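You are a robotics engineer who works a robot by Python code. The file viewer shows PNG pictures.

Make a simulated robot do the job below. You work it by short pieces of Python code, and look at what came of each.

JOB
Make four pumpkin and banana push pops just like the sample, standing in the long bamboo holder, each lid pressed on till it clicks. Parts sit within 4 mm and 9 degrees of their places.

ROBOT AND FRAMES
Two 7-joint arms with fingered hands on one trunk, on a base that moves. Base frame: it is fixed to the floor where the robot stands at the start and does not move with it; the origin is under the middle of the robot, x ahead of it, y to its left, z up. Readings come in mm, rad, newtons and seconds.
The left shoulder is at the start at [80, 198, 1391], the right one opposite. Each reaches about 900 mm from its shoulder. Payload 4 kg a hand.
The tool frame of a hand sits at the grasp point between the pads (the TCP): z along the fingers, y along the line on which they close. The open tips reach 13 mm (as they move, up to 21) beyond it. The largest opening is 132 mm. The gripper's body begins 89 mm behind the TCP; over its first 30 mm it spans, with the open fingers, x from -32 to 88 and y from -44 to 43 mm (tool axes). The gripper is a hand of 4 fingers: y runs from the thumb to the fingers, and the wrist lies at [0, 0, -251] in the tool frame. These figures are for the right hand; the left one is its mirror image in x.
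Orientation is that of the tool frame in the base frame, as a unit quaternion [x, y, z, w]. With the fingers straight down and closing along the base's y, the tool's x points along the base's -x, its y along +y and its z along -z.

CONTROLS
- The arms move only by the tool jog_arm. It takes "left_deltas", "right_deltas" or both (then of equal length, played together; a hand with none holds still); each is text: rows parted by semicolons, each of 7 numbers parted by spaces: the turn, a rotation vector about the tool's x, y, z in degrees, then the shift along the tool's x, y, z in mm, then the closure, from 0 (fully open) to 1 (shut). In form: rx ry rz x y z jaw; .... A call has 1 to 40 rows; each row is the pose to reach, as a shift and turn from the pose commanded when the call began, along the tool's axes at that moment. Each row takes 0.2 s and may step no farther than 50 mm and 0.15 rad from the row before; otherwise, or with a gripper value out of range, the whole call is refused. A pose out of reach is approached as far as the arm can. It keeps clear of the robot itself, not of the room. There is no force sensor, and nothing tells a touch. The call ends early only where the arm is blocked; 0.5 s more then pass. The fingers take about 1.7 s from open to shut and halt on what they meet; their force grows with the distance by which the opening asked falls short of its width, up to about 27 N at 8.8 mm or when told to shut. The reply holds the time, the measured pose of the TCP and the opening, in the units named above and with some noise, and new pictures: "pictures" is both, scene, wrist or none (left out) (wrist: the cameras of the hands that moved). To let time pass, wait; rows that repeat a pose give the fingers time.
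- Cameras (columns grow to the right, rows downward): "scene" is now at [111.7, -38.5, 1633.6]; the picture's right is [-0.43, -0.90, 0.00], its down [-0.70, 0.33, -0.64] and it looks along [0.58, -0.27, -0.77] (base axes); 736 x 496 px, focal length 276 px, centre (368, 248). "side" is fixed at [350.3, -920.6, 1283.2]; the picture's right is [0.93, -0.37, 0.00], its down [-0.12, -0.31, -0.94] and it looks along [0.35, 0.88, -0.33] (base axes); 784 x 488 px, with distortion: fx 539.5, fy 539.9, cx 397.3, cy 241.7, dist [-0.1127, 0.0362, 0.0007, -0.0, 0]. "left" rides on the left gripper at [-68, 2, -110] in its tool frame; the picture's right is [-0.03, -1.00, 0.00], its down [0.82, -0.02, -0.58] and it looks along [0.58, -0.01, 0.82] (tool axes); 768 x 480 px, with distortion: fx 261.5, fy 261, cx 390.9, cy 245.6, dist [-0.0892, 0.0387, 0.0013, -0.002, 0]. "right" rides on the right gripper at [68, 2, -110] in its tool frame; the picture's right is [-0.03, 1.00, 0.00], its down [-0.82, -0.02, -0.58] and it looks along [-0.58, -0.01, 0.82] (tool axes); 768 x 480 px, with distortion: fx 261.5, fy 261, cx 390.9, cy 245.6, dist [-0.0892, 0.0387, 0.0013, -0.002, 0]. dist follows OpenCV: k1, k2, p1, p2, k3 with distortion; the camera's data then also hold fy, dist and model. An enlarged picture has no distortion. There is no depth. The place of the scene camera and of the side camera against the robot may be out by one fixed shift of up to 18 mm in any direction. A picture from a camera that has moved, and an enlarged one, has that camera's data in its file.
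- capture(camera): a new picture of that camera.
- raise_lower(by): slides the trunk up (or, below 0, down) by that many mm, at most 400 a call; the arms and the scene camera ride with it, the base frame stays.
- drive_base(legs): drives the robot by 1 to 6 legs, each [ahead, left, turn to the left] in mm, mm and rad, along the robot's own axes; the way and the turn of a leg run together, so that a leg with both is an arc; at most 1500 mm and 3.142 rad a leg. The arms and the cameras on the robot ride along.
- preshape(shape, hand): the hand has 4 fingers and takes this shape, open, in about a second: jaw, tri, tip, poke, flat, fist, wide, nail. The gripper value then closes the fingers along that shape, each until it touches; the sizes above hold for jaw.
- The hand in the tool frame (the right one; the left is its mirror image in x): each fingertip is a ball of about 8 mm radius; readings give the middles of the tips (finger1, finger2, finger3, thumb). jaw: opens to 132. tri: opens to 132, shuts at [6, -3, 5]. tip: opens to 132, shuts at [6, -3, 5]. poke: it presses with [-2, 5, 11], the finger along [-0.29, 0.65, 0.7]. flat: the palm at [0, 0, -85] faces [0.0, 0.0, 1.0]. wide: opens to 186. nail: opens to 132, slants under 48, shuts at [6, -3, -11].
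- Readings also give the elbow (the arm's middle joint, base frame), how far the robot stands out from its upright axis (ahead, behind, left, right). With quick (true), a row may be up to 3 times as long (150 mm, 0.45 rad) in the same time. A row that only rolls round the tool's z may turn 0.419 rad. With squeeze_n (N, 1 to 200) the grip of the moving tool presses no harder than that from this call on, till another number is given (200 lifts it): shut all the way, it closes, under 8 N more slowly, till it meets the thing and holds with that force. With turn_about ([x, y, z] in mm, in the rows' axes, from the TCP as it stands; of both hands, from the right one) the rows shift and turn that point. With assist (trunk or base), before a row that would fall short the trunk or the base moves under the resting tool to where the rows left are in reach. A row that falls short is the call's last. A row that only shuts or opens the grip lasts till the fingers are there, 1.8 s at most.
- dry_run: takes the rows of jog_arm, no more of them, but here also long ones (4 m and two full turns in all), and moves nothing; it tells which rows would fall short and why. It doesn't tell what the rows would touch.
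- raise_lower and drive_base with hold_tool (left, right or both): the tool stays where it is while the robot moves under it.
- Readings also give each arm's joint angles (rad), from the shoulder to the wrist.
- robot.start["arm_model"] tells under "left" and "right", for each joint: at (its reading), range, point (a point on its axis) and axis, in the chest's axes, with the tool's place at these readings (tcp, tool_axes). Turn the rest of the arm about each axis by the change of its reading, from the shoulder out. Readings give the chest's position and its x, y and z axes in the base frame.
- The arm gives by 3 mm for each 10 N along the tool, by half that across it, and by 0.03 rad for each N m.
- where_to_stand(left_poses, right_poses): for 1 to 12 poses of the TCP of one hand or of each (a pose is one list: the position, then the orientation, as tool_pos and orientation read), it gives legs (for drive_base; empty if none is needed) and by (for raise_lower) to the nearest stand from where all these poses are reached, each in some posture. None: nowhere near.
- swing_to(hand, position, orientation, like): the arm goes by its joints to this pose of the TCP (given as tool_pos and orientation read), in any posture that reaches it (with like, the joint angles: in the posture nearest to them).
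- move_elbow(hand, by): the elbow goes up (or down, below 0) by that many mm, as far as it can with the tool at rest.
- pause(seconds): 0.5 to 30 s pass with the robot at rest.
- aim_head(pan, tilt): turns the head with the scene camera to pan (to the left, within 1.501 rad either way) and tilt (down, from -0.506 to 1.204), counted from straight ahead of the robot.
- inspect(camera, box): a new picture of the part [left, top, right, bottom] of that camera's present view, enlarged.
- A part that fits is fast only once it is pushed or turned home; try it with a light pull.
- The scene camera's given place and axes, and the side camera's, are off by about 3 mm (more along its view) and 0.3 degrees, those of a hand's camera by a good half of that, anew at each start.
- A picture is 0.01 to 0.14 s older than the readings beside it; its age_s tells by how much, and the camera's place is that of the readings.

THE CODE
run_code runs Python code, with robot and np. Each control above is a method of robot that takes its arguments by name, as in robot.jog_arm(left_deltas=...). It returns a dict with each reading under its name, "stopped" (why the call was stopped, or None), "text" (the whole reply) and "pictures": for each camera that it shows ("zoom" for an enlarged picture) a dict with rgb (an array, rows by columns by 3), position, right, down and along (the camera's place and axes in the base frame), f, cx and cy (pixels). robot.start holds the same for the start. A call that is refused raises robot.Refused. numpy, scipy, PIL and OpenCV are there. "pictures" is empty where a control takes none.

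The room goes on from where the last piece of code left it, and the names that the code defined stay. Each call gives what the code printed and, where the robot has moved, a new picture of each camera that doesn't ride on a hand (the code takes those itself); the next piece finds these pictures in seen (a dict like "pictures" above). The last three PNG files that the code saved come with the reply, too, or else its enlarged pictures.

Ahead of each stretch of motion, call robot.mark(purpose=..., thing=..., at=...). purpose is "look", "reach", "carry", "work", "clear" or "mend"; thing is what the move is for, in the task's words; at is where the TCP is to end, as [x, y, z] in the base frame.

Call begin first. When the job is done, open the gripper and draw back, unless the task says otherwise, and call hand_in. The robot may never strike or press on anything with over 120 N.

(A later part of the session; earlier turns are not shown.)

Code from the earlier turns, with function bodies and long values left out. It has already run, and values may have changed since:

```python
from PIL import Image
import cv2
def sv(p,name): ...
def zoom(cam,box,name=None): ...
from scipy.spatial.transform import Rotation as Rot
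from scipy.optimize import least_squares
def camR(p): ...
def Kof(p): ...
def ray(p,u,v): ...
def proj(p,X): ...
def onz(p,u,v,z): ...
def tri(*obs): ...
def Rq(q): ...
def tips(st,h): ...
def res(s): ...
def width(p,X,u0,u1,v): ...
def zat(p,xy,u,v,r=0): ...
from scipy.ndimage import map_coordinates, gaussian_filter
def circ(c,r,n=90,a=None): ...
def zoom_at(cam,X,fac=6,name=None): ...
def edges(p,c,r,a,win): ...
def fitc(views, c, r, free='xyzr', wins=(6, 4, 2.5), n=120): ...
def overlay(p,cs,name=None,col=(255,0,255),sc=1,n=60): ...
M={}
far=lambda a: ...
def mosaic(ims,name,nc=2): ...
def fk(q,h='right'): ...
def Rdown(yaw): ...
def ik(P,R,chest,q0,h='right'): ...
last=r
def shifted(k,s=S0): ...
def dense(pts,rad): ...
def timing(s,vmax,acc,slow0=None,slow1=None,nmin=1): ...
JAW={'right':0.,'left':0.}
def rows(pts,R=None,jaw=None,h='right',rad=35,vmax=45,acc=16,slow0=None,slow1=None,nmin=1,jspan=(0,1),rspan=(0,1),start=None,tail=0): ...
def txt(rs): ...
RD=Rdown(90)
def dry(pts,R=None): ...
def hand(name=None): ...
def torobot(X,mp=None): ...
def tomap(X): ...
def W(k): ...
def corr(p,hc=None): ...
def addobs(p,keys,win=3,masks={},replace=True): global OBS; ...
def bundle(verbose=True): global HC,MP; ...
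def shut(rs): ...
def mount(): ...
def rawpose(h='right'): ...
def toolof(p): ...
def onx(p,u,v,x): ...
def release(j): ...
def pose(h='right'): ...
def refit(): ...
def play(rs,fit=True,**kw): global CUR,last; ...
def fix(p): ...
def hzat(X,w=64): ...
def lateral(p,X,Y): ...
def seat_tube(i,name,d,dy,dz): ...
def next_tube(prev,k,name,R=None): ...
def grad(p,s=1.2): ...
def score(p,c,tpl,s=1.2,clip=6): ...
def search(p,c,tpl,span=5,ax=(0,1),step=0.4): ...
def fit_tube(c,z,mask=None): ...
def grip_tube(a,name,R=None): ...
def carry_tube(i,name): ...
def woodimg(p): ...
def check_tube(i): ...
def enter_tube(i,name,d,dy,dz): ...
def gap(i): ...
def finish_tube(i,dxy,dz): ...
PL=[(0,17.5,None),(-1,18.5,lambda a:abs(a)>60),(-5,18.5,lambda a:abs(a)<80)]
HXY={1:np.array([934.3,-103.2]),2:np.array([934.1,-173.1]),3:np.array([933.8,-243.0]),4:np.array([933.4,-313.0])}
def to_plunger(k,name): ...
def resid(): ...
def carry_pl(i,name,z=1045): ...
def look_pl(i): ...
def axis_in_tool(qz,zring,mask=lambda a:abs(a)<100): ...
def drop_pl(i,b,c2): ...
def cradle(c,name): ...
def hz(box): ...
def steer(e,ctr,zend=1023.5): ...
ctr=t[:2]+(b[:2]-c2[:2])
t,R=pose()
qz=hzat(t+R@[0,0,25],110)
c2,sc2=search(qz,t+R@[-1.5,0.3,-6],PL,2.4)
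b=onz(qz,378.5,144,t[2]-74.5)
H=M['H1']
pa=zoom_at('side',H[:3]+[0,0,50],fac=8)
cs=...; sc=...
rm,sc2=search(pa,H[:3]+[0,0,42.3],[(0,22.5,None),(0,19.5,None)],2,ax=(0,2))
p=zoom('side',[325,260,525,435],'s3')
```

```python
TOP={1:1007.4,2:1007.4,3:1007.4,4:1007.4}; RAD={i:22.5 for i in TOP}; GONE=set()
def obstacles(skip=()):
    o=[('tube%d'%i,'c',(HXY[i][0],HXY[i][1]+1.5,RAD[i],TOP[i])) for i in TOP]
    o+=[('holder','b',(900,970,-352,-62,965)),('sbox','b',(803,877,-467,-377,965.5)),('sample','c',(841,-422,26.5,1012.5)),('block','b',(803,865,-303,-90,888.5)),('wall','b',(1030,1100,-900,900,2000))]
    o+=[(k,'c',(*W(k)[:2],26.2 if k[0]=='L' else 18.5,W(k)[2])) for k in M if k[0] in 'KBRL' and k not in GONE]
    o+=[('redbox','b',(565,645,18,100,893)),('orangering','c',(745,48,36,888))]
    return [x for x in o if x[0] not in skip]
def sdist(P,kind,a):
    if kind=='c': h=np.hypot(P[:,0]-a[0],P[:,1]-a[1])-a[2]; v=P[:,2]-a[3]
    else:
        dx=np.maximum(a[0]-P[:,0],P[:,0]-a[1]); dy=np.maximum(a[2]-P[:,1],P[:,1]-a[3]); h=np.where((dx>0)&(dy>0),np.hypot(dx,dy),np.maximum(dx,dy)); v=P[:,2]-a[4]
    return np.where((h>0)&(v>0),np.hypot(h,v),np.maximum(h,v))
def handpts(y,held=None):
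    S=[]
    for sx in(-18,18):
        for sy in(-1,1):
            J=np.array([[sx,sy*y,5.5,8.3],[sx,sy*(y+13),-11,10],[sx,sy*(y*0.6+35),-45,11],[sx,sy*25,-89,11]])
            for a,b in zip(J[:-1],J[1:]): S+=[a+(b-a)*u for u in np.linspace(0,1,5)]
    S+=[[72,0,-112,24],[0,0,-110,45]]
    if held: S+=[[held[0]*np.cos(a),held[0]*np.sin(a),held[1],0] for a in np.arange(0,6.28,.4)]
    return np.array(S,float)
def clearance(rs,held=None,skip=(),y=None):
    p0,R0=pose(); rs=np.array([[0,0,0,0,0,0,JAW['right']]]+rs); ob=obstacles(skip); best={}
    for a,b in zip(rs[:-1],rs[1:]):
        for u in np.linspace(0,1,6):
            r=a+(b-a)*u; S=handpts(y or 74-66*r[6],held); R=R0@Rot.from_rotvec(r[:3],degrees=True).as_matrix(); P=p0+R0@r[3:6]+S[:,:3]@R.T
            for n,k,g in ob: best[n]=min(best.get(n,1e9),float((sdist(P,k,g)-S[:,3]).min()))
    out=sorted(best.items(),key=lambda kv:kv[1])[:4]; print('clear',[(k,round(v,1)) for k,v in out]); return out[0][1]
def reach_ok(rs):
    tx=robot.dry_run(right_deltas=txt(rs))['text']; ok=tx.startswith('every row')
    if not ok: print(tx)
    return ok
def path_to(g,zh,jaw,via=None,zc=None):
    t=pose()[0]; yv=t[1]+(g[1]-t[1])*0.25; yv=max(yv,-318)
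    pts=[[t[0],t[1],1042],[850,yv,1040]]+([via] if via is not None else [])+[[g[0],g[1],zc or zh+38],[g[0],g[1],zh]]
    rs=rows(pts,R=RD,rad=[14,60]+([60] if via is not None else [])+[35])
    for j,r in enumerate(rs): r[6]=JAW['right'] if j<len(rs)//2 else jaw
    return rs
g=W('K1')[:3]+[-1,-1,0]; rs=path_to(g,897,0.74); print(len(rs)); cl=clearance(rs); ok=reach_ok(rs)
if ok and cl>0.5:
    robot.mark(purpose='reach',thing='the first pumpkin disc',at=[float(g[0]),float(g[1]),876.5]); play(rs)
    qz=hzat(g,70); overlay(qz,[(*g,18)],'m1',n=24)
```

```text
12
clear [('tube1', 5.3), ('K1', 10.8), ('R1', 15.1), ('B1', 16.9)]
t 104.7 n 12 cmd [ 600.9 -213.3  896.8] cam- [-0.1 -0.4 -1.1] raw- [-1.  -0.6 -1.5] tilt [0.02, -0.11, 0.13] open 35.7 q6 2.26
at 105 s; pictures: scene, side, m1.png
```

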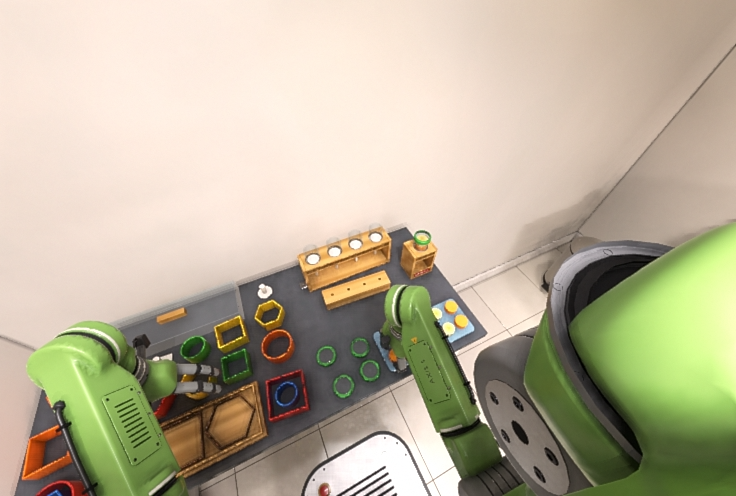

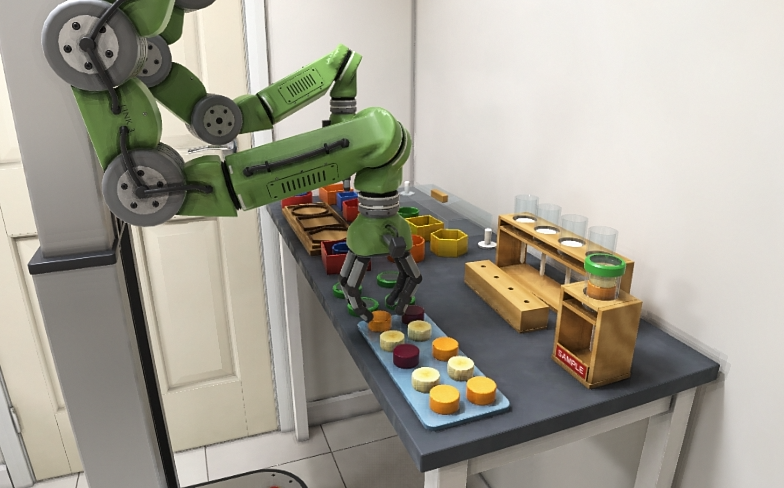

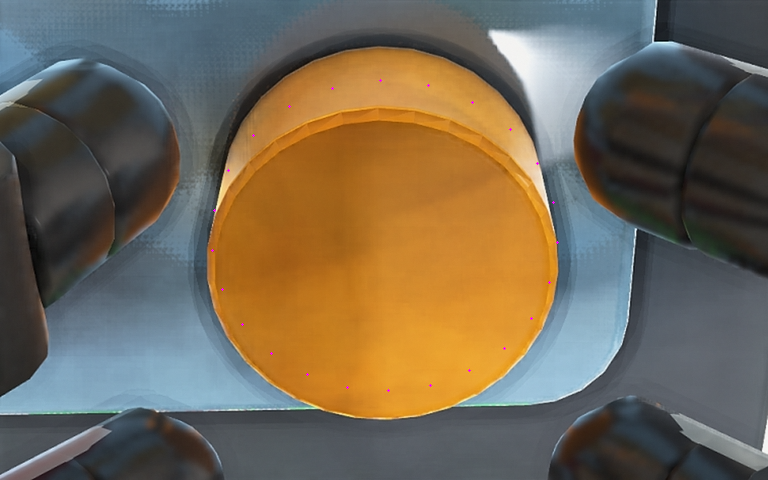

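```python
DK=[(0,17.5,None),(-1,18.5,None),(-17,18.5,lambda a:abs(a)<60)]
def fit_disc(qz,g,tpl=DK,zs=(-2,-1,0,1,2,3),span=4.4):
    res=[search(qz,[g[0],g[1]-0.5*z*0,g[2]+z],tpl,span,step=0.5) for z in zs]; c,sc=max(res,key=lambda r:r[1]); print('disc',c,[r[1] for r in res]); return c,sc
c,sc=fit_disc(qz,g+[0,2,0])
overlay(qz,[(*c,17.5),(*(c-[0,0,17]),18.5)],'m1',n=24); print(resid())
```

```text
disc [ 601.2 -210.3  877.9] [845, 940, 1054, 1183, 1240, 1182]
[-0.5 -0.5 -1.3]
at 105 s; pictures: m1.png
```

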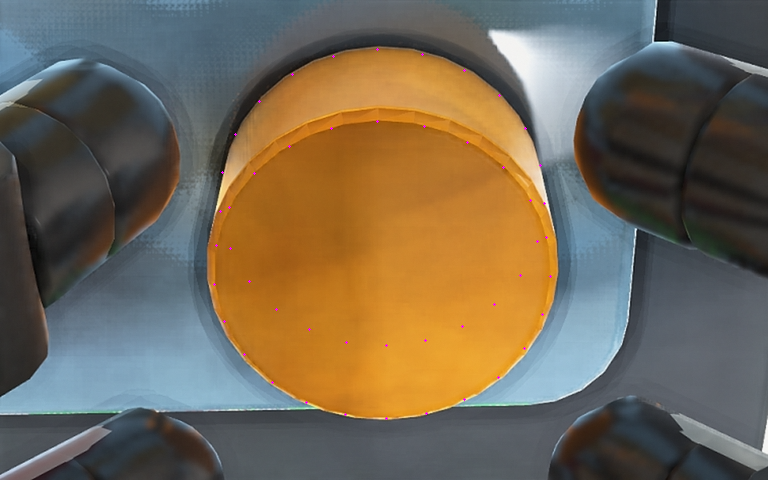

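```python
def grip_disc(c,k,name,tpl=DK,jaw=0.77):
    r=resid()*0.4; g=np.array([c[0]+r[0],c[1]+r[1]-1.6,c[2]+r[2]+0.0]); GONE.add(k)
    rs=rows([g+[0,0,10],g],R=RD,vmax=11,acc=7,rad=6)
    for x in rs: x[6]=jaw
    clearance(rs)
    robot.mark(purpose='reach',thing=name,at=g.tolist())
    play(shut(rs),squeeze_n=5); print(last['right_fingertips'])
    t,R=pose(); qz=hzat(t+R@[0,0,5],80); c2,sc=search(qz,t+R@[-1.5,0,0],tpl,3); print('disc in tool',R.T@(c2-t),sc)
    mosaic([overlay(qz,[(*c2,tpl[0][1])],n=30),zoom_at('side',tomap(t))['rgb']],'m2'); return sc
grip_disc(c,'K1','the first pumpkin disc')
```

```text
clear [('R1', 4.4), ('B1', 8.9), ('B2', 24.2), ('L3', 30.1)]
t 106.7 n 4 cmd [ 600.9 -212.2  877.3] cam- [-1.1  0.7 -0.2] raw- [-0.5 -1.2 -0.9] tilt [-0.0, -0.07, 0.13] open 17.6 q6 2.183 
[[17.8, 14.3, 3.5], [-17.8, 14.8, 5.0], [-17.4, -15.9, 4.1], [19.1, -14.6, 5.9]]
disc in tool [-0.9 -0.4  0. ] 1069
at 107 s; pictures: scene, side, m2.png
```

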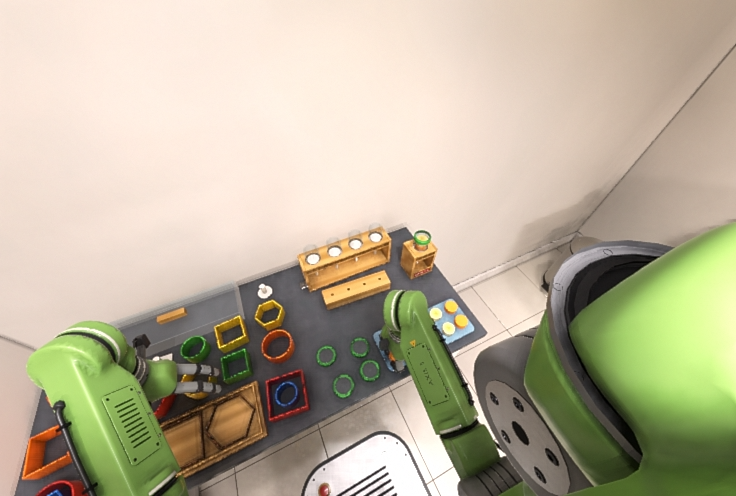

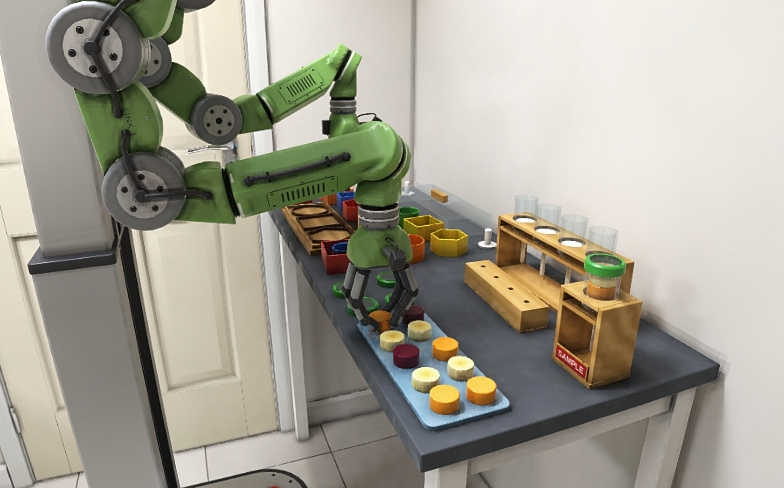

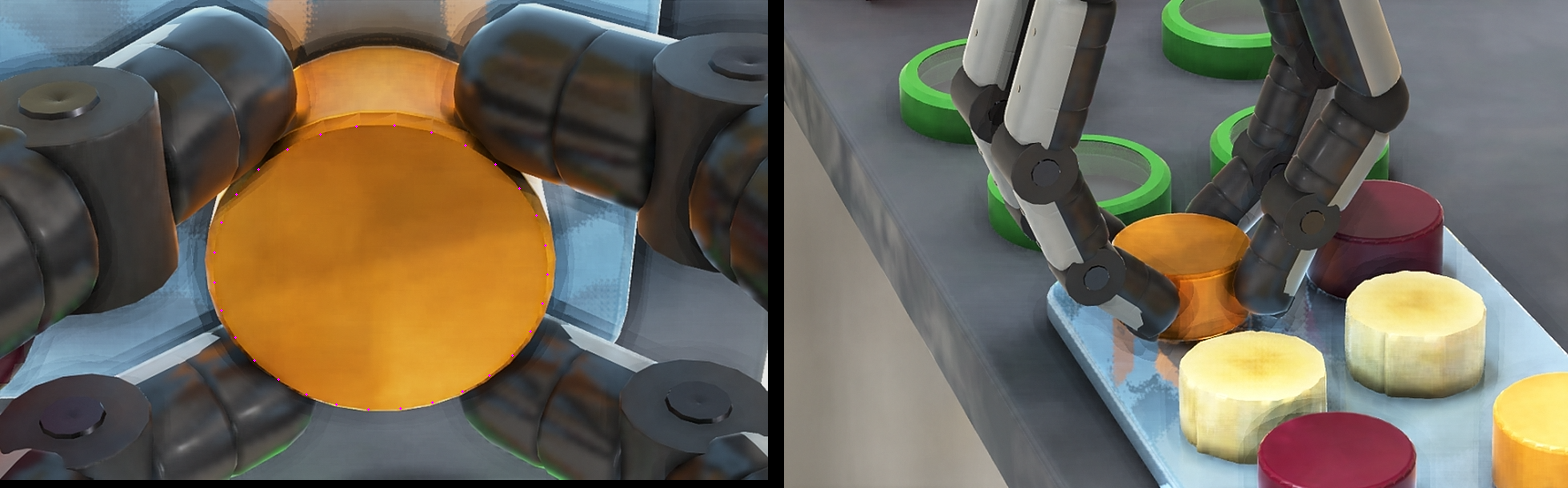

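```python
def carry_disc(i,name,zh=1031,lift=60,via=None,held=(18.5,18.5),y=15):
    t=pose()[0]; h=HXY[i]; yv=max(h[1]+(t[1]-h[1])*0.25,-318)
    pts=[[t[0],t[1],t[2]+lift]]+([via] if via is not None else [])+[[850,yv,1052],[h[0],h[1],1054],[h[0],h[1],zh]]
    rs=rows(pts,R=RD,rad=[35]+([60] if via is not None else [])+[60,20],slow1=(8,10)); cl=clearance(rs,held=held,y=y)
    assert reach_ok(rs) and cl>0
    robot.mark(purpose='carry',thing=name,at=[float(h[0]),float(h[1]),1023]); play(rs)
carry_disc(1,'the first pumpkin disc into its tube')
t,R=pose(); qz=hzat(t+R@[0,0,22],80); H=M['H1']; ps=zoom_at('side',H[:3]+[0,0,50],fac=8)
mosaic([qz['rgb'],ps['rgb']],'m1')
```

```text
clear [('tube1', 5.1), ('R1', 9.7), ('B1', 12.3), ('B2', 21.4)]
t 110.0 n 13 cmd [ 934.4 -104.4 1030.9] cam- [ 1.1 -0.2 -0.6] raw- [-0.5 -0.1 -1.1] tilt [0.01, -0.04, 0.19] open 16.8 q6 2.421
at 110 s; pictures: scene, side, m1.png
```

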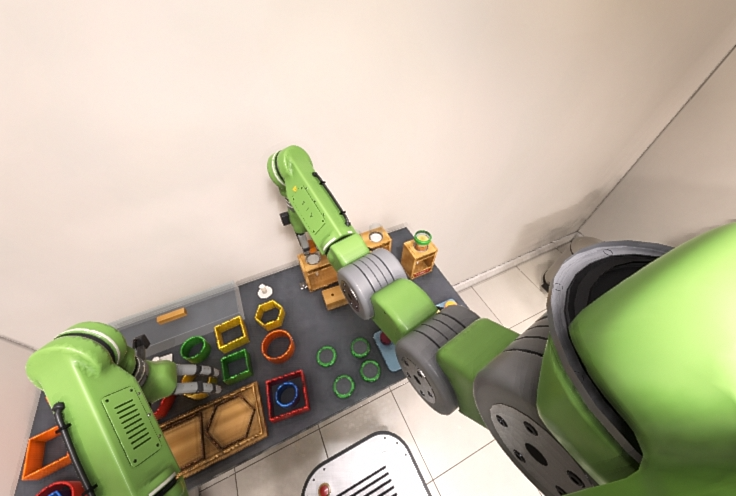

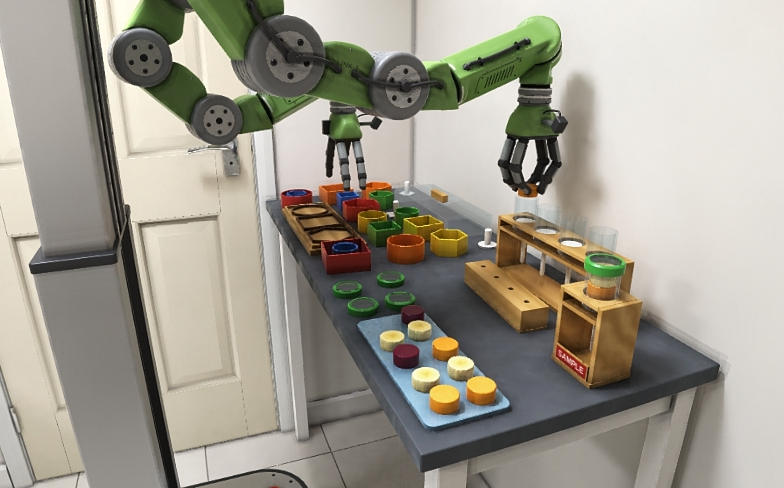

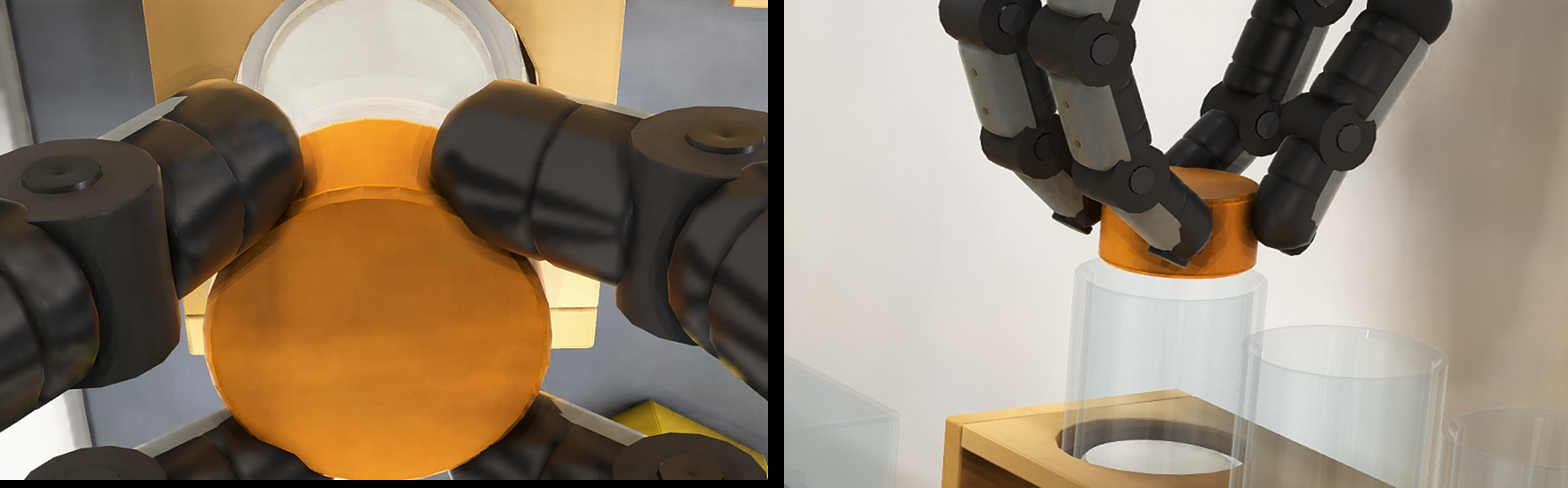

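```python
def enh(p,lo=120,hi=255):
    g=p['rgb'].astype(float); b=gaussian_filter(g,(12,12,0)); q={k:v for k,v in p.items() if not k.startswith('_')}
    q['rgb']=np.clip(128+(g-b)*5,0,255).astype(np.uint8); return q
RIMS={}
def side_rim(i,ps):
    H=M['H%d'%i]; rm,sc=search(enh(ps),H[:3]+[0,0,42.3],[(0,22.5,None),(0,19.5,None)],2,ax=(0,2)); return rm
def align_disc(i,tpl=DK,r=18.5,hgt=18):
    t,R=pose(); H=M['H%d'%i]; ps=zoom_at('side',H[:3]+[0,0,50],fac=8); rm=side_rim(i,ps)
    zb=rm[2]+t[2]-18-1007.4
    db,sc=search(ps,[rm[0],rm[1],zb],[(0,r-1,lambda a:abs(a)<60),(1,r,lambda a:(abs(a)>60)&(abs(a)<95)),(4,r,lambda a:abs(abs(a)-90)<6)],3,ax=(0,2))
    nn,lat=lateral(ps,db,rm); dz=db[2]-rm[2]; print('side: bottom above rim',round(dz,1),'lat',round(lat,2),sc)
    qz=hzat(t+R@[0,0,30],90); c,sc=search(qz,t+R@[-1.2,0,0],tpl,3); print('disc in tool',R.T@(c-t),sc)
    zr=c[2]-hgt-dz; qe=enh(qz)
    a,sc=search(qe,[c[0],c[1],zr],[(0,22.5,lambda a:abs(a)<25),(0,19.5,lambda a:abs(a)<25),(-52.3,22.5,lambda a:abs(a)<80),(-52.3,19.5,lambda a:abs(a)<80)],3)
    d=a[:2]-c[:2]; dy=(-lat-nn[0]*d[0])/nn[1]; print('tube-disc (hand)',d,sc,'side-based dy',round(dy,2))
    mosaic([overlay(qe,[(*a,22.5),(*(a-[0,0,52.3]),22.5),(*(a-[0,0,52.3]),19.5)],n=30),overlay(ps,[(*db,r-1),(*rm,22.5)],n=24),overlay(qz,[(*c,tpl[0][1])],n=24)],'m1'); return d,dy,dz
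d,dy,dz=align_disc(1)
```

```text
side: bottom above rim 3.6 lat 0.57 324
disc in tool [-0.9 -0.8 -0. ] 858
tube-disc (hand) [-0.6  0.6] 555 side-based dy 0.14
at 110 s; pictures: m1.png
```

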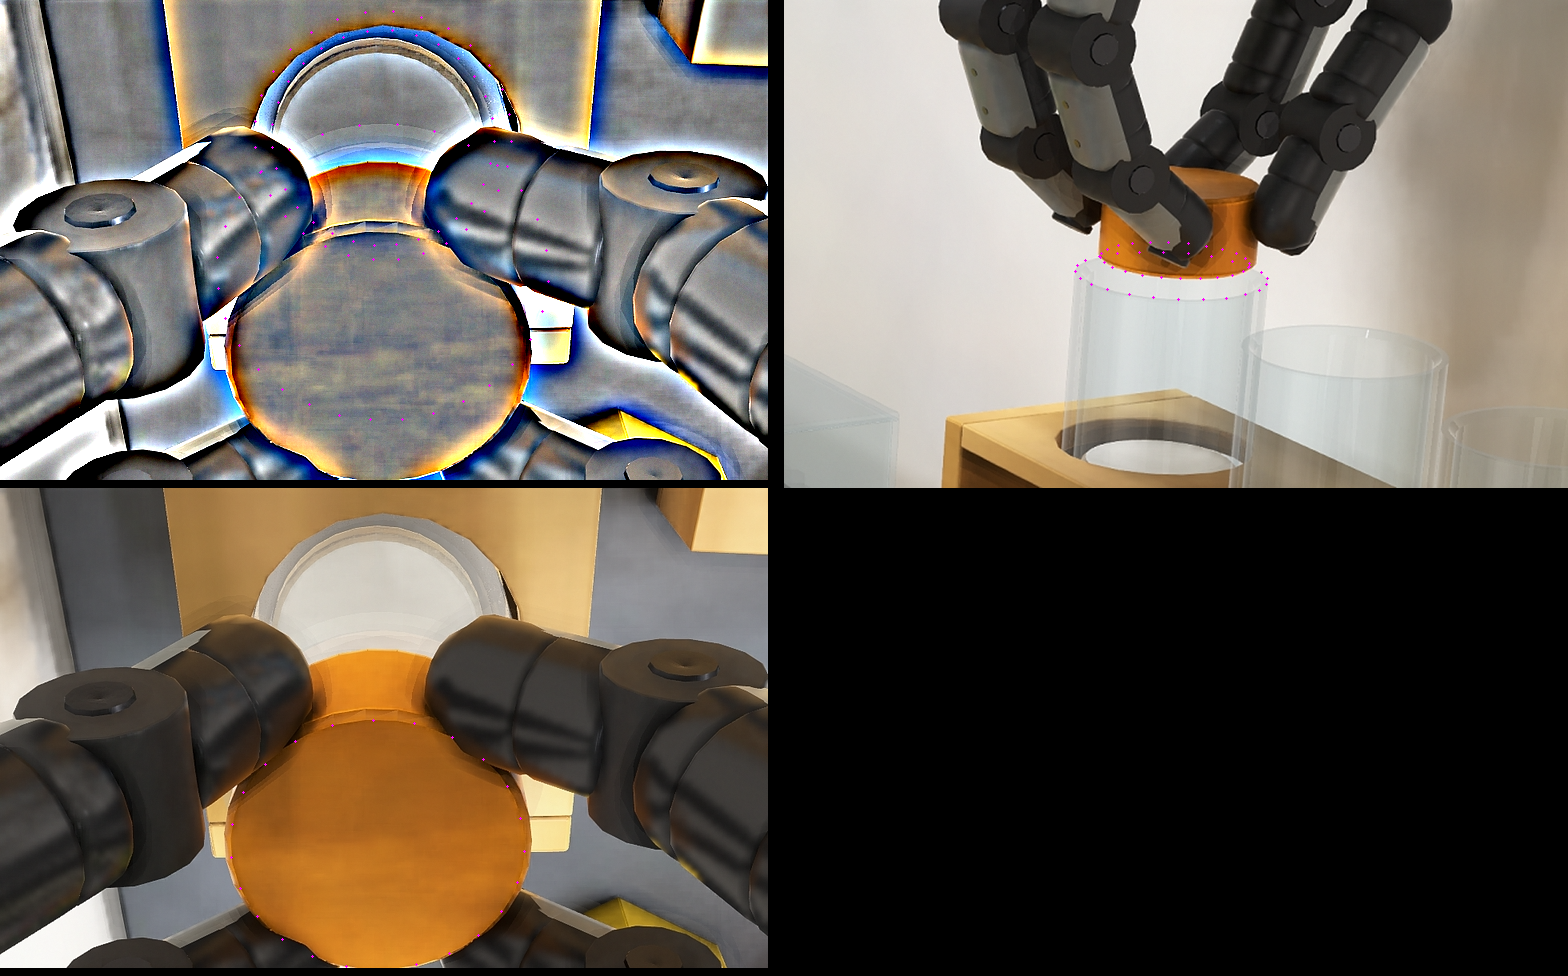

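```python
def enter_disc(i,d,dy,dz,depth=2.7):
    t,R=pose(); c=t+[d[0],(d[1]+dy)/2,0]
    play(rows([c+[0,0,-0.8],c+[0,0,-dz-depth]],rad=0.8,vmax=3,acc=2)); HXY[i]=pose()[0][:2]
    t,R=pose(); H=M['H%d'%i]; ps=zoom_at('side',H[:3]+[0,0,45],fac=8); qz=hzat(t+R@[0,0,15],80); mosaic([qz['rgb'],ps['rgb']],'m1')
enter_disc(1,d,dy,dz)
```

```text
t 110.8 n 3 cmd [ 933.8 -104.1 1024.5] cam- [ 0.3 -1.2 -0.9] raw- [ 0.6 -0.  -0.7] tilt [-0.1, -0.08, 0.12] open 16.8 q6 2.4
at 111 s; pictures: scene, side, m1.png
```

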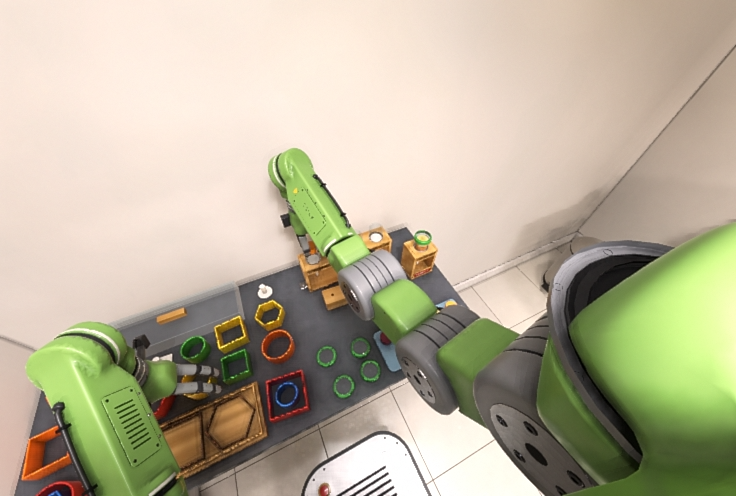

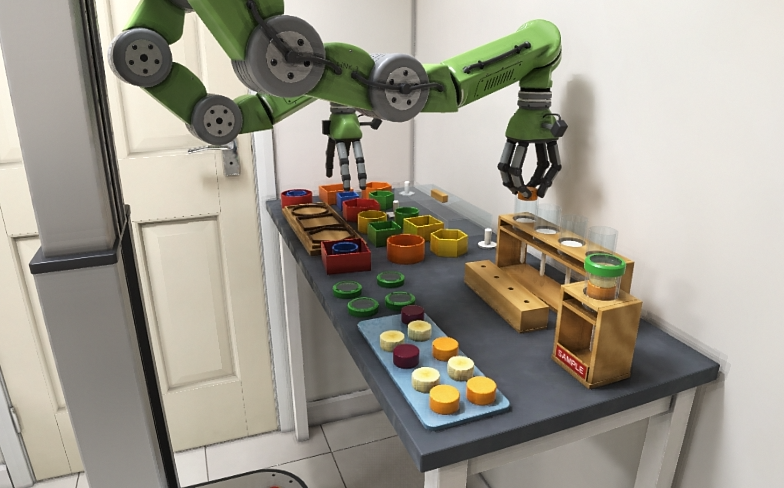

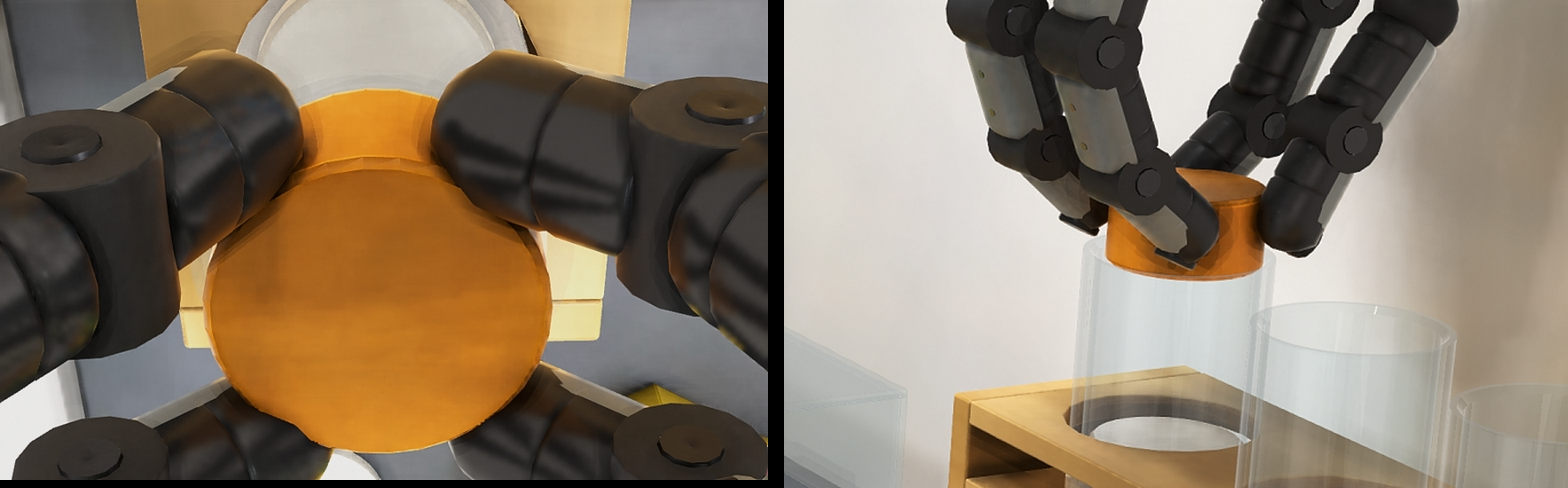

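```python
def drop_disc(i,name,dxy=(0,0)):
    t,R=pose(); robot.mark(purpose='clear',thing=name,at=(t+[0,0,15]).tolist()); d=R.T@np.array([*dxy,0.])
    play(([[0,0,0,*d,1.0]] if np.hypot(*dxy)>0.2 else [])+[[0,0,0,*d,0.74]]); HXY[i]=pose()[0][:2]
    t,R=pose(); qz=hzat(t+R@[0,0,30],80); mosaic([zoom('side',[490,180,670,300])['rgb'],qz['rgb']],'m1')
drop_disc(1,'the first pumpkin disc',(-0.6,0.5))
```

```text
t 112.1 n 2 cmd [ 933.3 -103.5 1024.5] cam- [ 1.  -0.8 -0.6] raw- [2.  1.5 0.3] tilt [-0.06, -0.04, 0.16] open 34.5 q6 2.398
at 112 s; pictures: scene, side, m1.png
```

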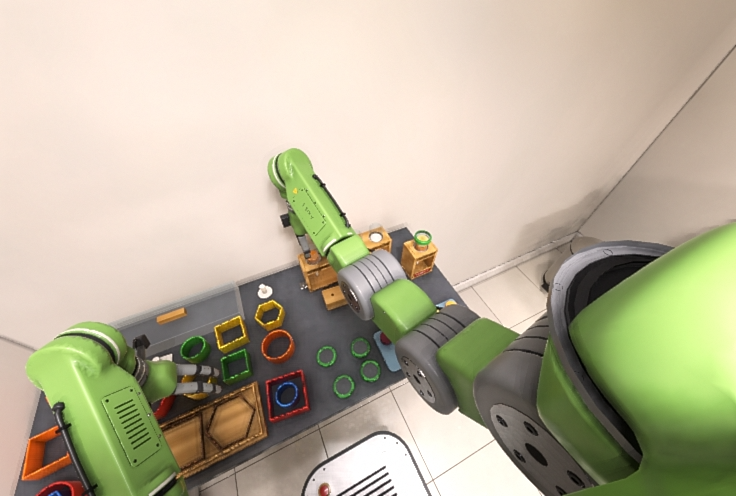

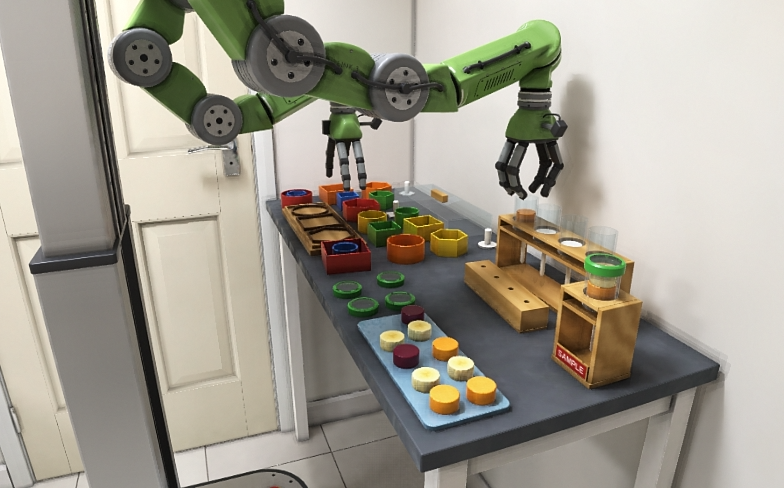

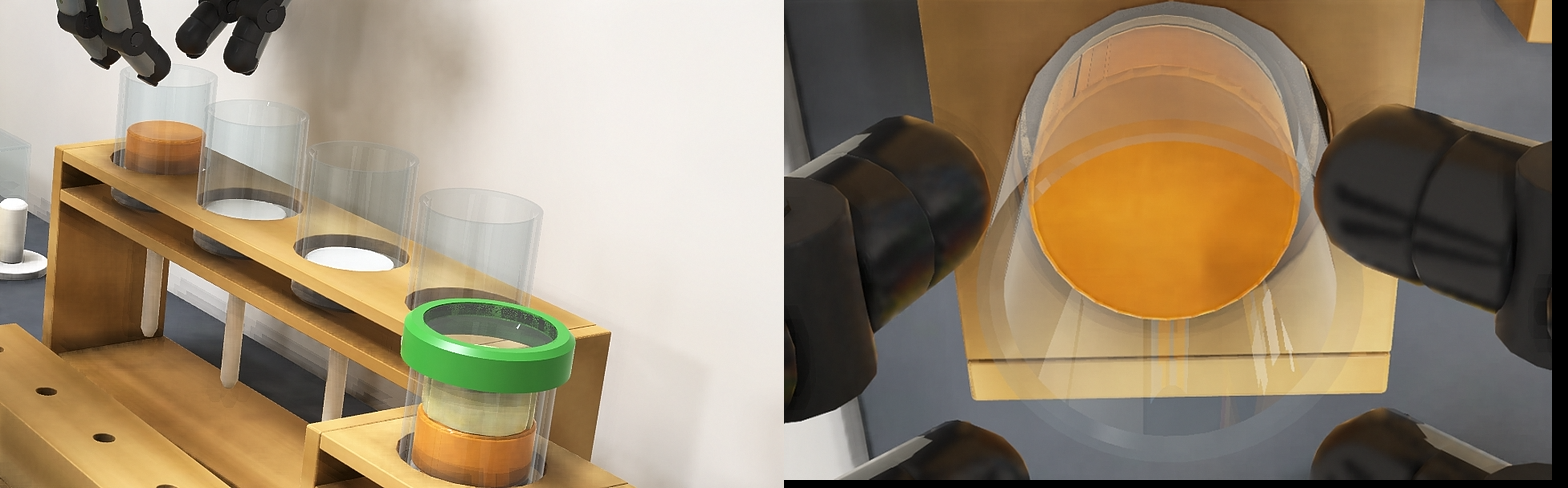

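```python
def to_disc(k,name,jaw=0.74,tpl=DK,**kw):
    g=W(k)[:3]+[-1,0,1]; rs=path_to(g,897,jaw,**kw); cl=clearance(rs); assert reach_ok(rs) and cl>0.5
    robot.mark(purpose='reach',thing=name,at=[float(g[0]),float(g[1]),877]); play(rs)
    qz=hzat(g+[0,1.5,0],70); c,sc=fit_disc(qz,g+[0,1.5,0],tpl,zs=(-2,-1,0,1,2)); overlay(qz,[(*c,tpl[0][1]),(*(c-[0,0,17]),tpl[-1][1])],'m3',n=24); return c,sc
c,sc=to_disc('K2','the second pumpkin disc'); assert sc>900
sc=grip_disc(c,'K2','the second pumpkin disc'); assert sc>700 and 12<last['right_opening']<24
carry_disc(2,'the second pumpkin disc into its tube'); d,dy,dz=align_disc(2)
```

```text
clear [('tube1', 5.6), ('K2', 11.4), ('R2', 15.3), ('B3', 19.9)]
t 114.9 n 12 cmd [ 659.3 -324.8  896.8] cam- [ 0.6 -0.4 -2.5] raw- [ 1.1 -1.6 -0.7] tilt [0.07, -0.08, 0.17] open 34.5 q6 2.285 
disc [ 657.7 -323.1  877.6] [956, 979, 1078, 1114, 1044]
clear [('R2', 3.0), ('B3', 13.7), ('B2', 14.0), ('B4', 20.3)]
t 117.2 n 4 cmd [ 658.2 -325.2  876.9] cam- [ 0.  -1.3 -0.1] raw- [ 1.4 -1.  -0.3] tilt [0.04, -0.05, 0.19] open 17.9 q6 2.166 
[[18.0, 15.0, 4.9], [-18.0, 14.5, 3.5], [-18.2, -14.4, 4.2], [17.8, -16.2, 5.0]]
disc in tool [-1.3 -0.8  0. ] 984
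clear [('tube2', 5.1), ('R2', 8.5), ('B3', 9.7), ('B2', 18.9)]
t 120.3 n 13 cmd [ 933.  -173.6 1030.9] cam- [-0.   0.4 -0.8] raw- [-0.5  1.2 -1.4] tilt [0.0, -0.08, 0.18] open 18.4 q6 2.379 
side: bottom above rim 3.1 lat 0.47 318
disc in tool [-1.5 -0.6 -0. ] 925
tube-disc (hand) [-0.6  2.4] 567 side-based dy -0.0
at 120 s; pictures: scene, side, m3.png, m2.png, m1.png
```

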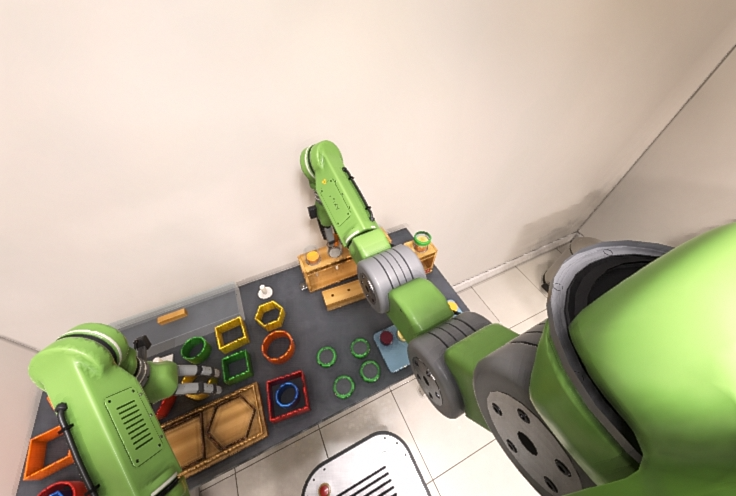

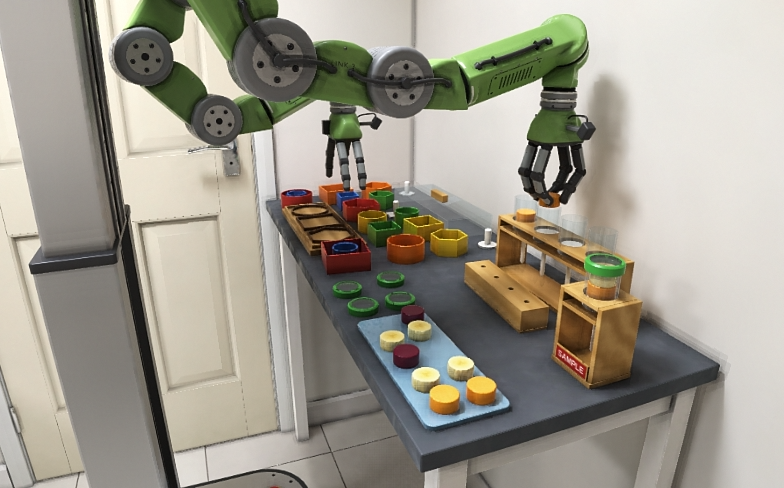

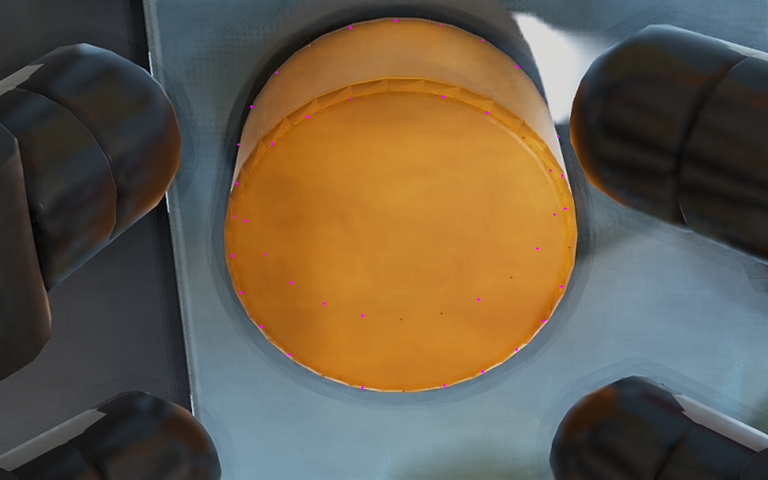

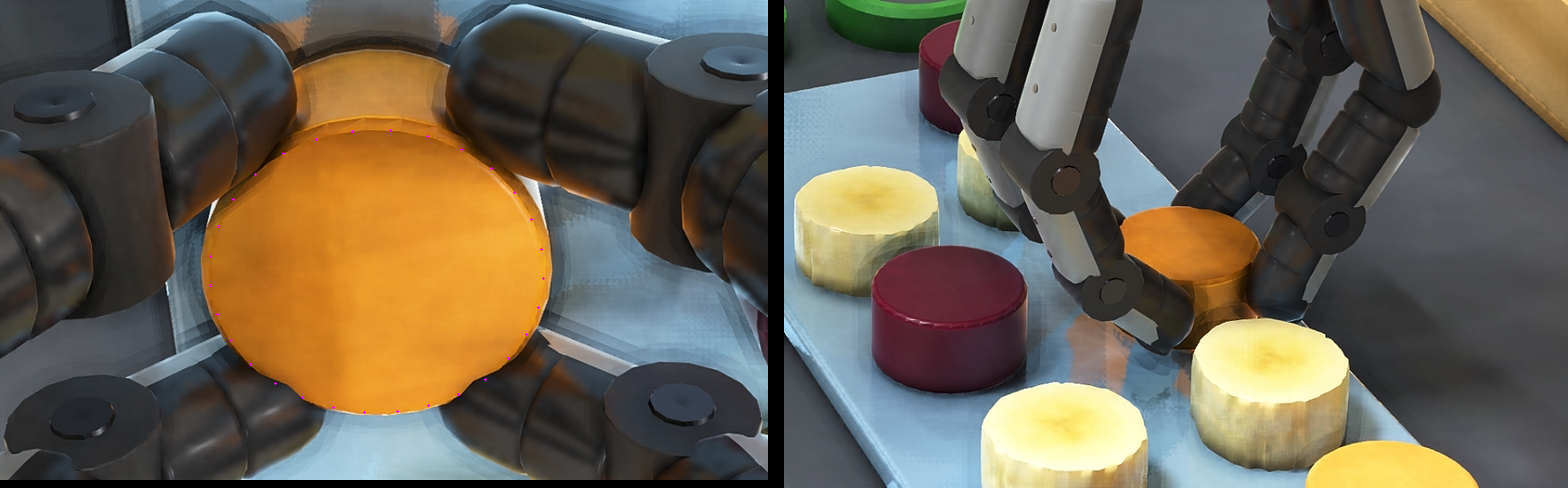

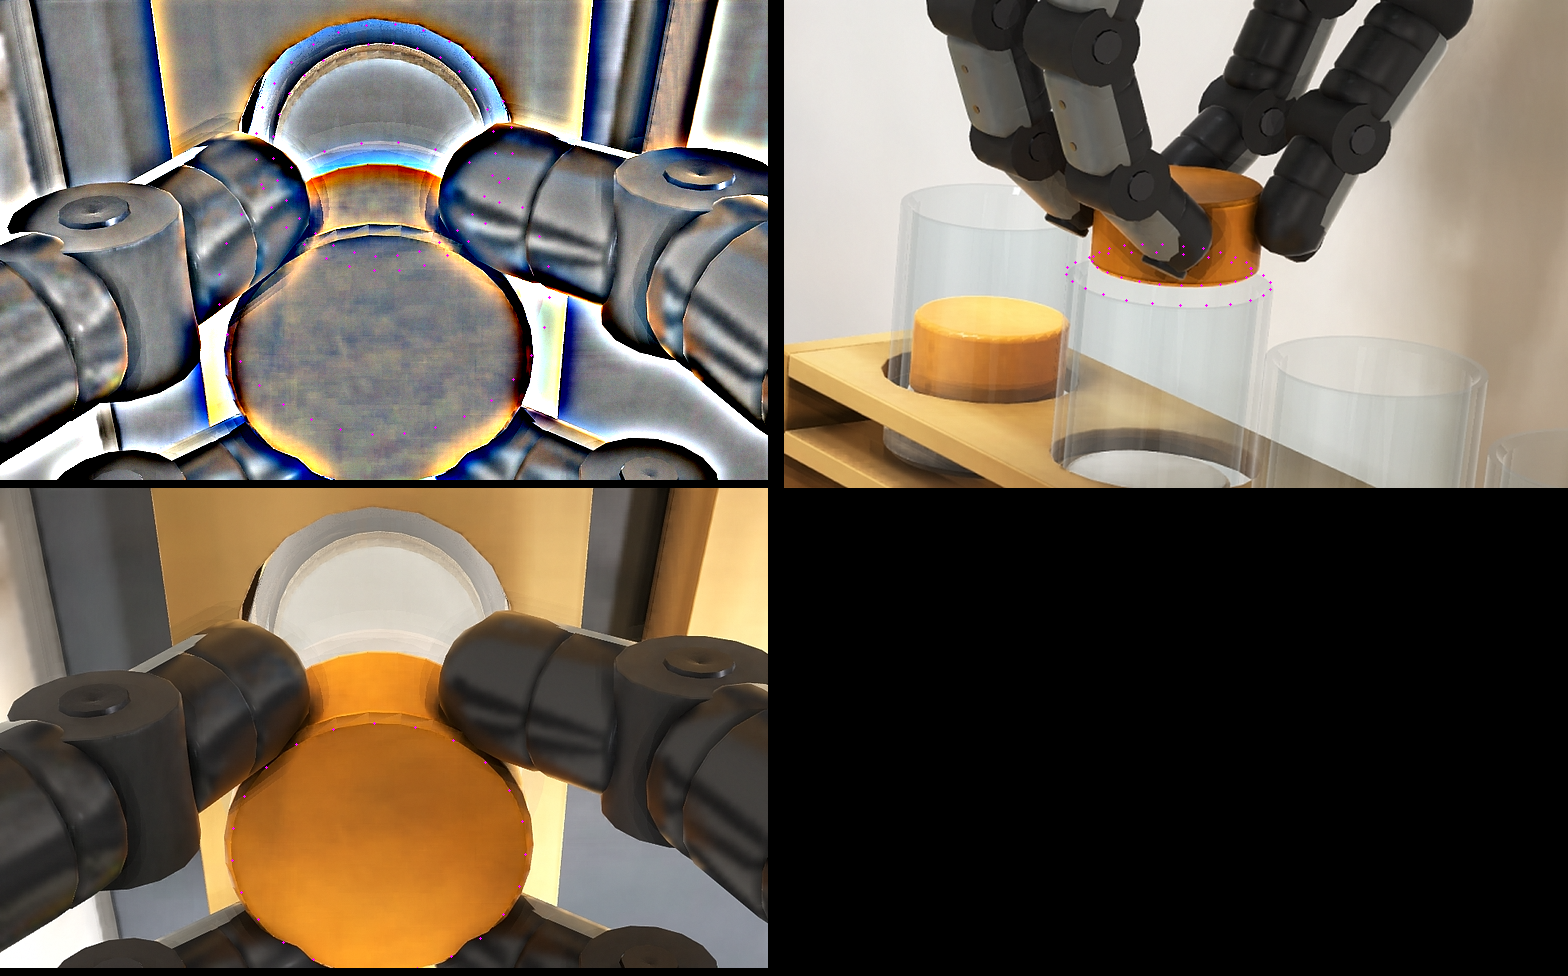

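```python
from scipy.spatial import ConvexHull
def hull_dist(P,Q):
    h=ConvexHull(P); return (Q@h.equations[:,:2].T+h.equations[:,2]).max(1)
def side_disc(ps,rm,zb,r=18.5,thr=45,free_r=False):
    g=gaussian_filter(ps['rgb'].astype(float),(0.7,0.7,0)); s=g[...,0]-g[...,2]; lum=g.min(2)
    m=(s>thr).astype(np.uint8); bg=((s<thr*0.6)&(lum>120)).astype(np.uint8); near=cv2.dilate(bg,np.ones((5,5),np.uint8))
    e=(m>0)&(cv2.erode(m,np.ones((3,3),np.uint8))==0)&(near>0); Q=np.argwhere(e)[:,::-1].astype(float)
    def model(x): c=np.array([rm[0]+x[0],rm[1],zb+x[1]]); rr=r+(x[2] if free_r else 0); return np.vstack([proj(ps,circ(c+[0,0,dz],rr+dr,72)) for dz,dr in((0,-.8),(.8,0),(17,0))])
    d0=hull_dist(model([0,0,0]),Q); top=proj(ps,[rm[0],rm[1],zb+12])[0,1]; Q=Q[(abs(d0)<14)&(Q[:,1]>top)]
    o=least_squares(lambda x:np.r_[hull_dist(model(x),Q)+0.3,x[2]],[0,0,0.],loss='soft_l1',diff_step=None,x_scale=1)
    c=np.array([rm[0]+o.x[0],rm[1],zb+o.x[1]]); im=ps['rgb'].copy()
    for u,v in Q: im[int(v),int(u)]=(0,0,255)
    return c,r+o.x[2],len(Q),float(np.median(abs(o.fun))),im
def align_disc(i,tpl=DK,r=18.5,hgt=18,thr=45,free_r=False):
    t,R=pose(); H=M['H%d'%i]; ps=zoom_at('side',H[:3]+[0,0,50],fac=8); rm=side_rim(i,ps)
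    db,rr,n,e,im=side_disc(ps,rm,rm[2]+t[2]-19.5-1007.4,r,thr,free_r)
    nn,lat=lateral(ps,db,rm); dz=db[2]-rm[2]; print('side: bottom above rim',round(dz,1),'lat',round(lat,2),'r',round(rr,1),n,round(e,2),'rim',rm-H[:3])
    qz=hzat(t+R@[0,0,30],90); c,sc=search(qz,t+R@[-1.2,0,0],tpl,3); print('disc in tool',R.T@(c-t),sc)
    zr=c[2]-hgt-dz; qe=enh(qz)
    a,sc=search(qe,[c[0],c[1],zr],[(0,22.5,lambda a:abs(a)<25),(0,19.5,lambda a:abs(a)<25)]*2+[(-52.3,22.5,lambda a:(abs(a)<80)&(abs(a)>45))],1.6)
    hh,s2=search(woodimg(qz),[c[0],c[1],zr-42.3],[(0,23.3,lambda a:abs(a)<80)],3)
    d=a[:2]-c[:2]; dy=(-lat-nn[0]*d[0])/nn[1]; print('tube-disc (hand)',d,sc,'hole-disc',hh[:2]-c[:2],s2,'side-based dy',round(dy,2))
    mosaic([overlay(qe,[(*a,22.5),(*a,19.5),(*(a-[0,0,52.3]),22.5)],n=30),overlay(dict(ps,rgb=im),[(*db,rr-.8),(*rm,22.5)],n=24)],'m1'); return d,dy,dz,lat,nn
d,dy,dz,lat,nn=align_disc(2)
```

```text
side: bottom above rim 3.0 lat 0.91 r 18.5 272 0.34 rim [-1.1  0.  42.9]
disc in tool [-1.5 -0.6 -0. ] 893
tube-disc (hand) [1.  2.2] 330 hole-disc [ 0.6 -0.5] 228 side-based dy 2.76
at 120 s; pictures: m1.png
```

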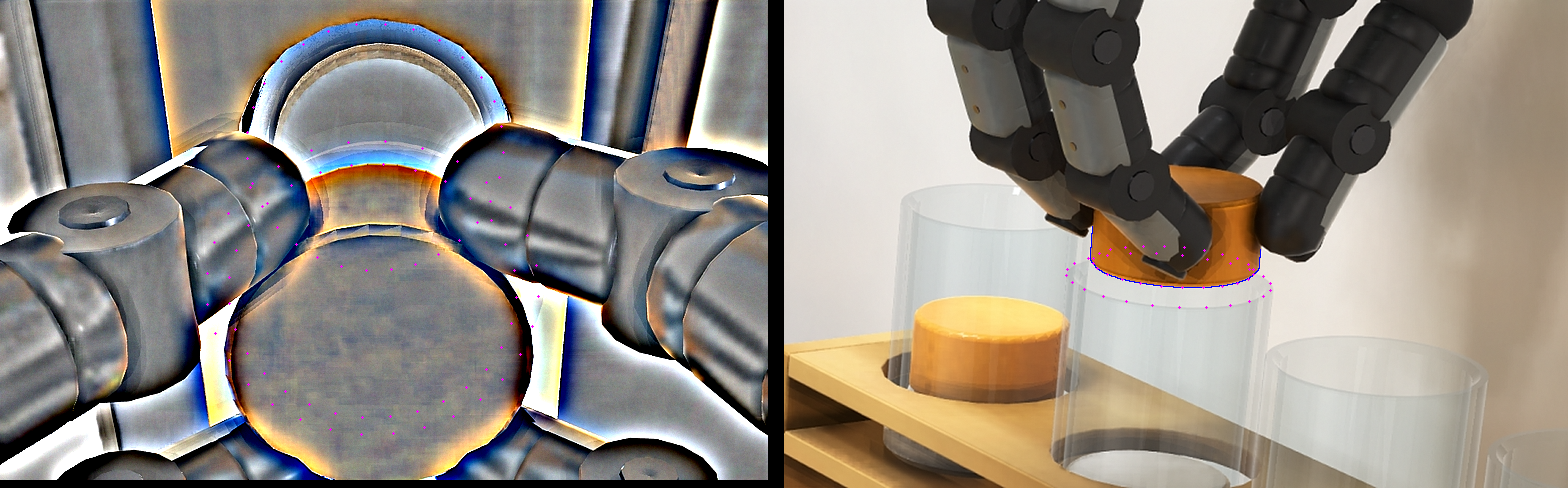

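```python
def near_gap(dz,zbot=18.,r=18.5,thr=45):
    t,R=pose(); qz=hzat(t+R@[20,0,zbot+3],64); g=gaussian_filter(qz['rgb'].astype(float),(0.8,3,0))
    zb=t[2]-zbot; zr=zb-dz; ys=np.arange(-28,-10,0.05); xs=np.array([-2.,0,2])
    def prof(z): return np.mean([np.stack([map_coordinates(g[...,k],proj(qz,np.c_[np.full(len(ys),t[0]+x),t[1]+ys,np.full(len(ys),z)])[:,::-1].T,order=1) for k in range(3)],1) for x in xs],0)
    pb=prof(zb+0.8); s=pb[:,0]-pb[:,2]; yd=ys[np.argmax(np.gradient(gaussian_filter(s,2)))]
    pr=prof(zr).mean(1); dg=np.abs(np.gradient(gaussian_filter(pr,2)))
    import matplotlib; matplotlib.use('Agg')
    return qz,ys,yd,pr,dg,zr
t,R=pose(); qz=hzat(t+R@[20,0,21],64); im=np.ascontiguousarray(enh(qz)['rgb']); im2=qz['rgb'].copy()
def ruler(im,q,z,x,col,y0,ys=range(-26,-13),dx=0):
    for y in ys:
        u,v=proj(q,[x,y0+y,z])[0]; cv2.line(im,(int(u+dx)-6,int(round(v))),(int(u+dx)+6,int(round(v))),col,1); cv2.putText(im,str(y),(int(u+dx)+8,int(v)+3),0,0.3,col)
for I in(im,im2): ruler(I,qz,t[2]-21,t[0],(255,0,0),t[1],dx=-20); ruler(I,qz,t[2]-17.3,t[0],(0,0,255),t[1],dx=20)
Image.fromarray(np.vstack([cv2.resize(I[150:330,200:570],None,fx=3,fy=3) for I in(im,im2)])).save('m1.png')
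```

```text
at 120 s; pictures: m1.png
```

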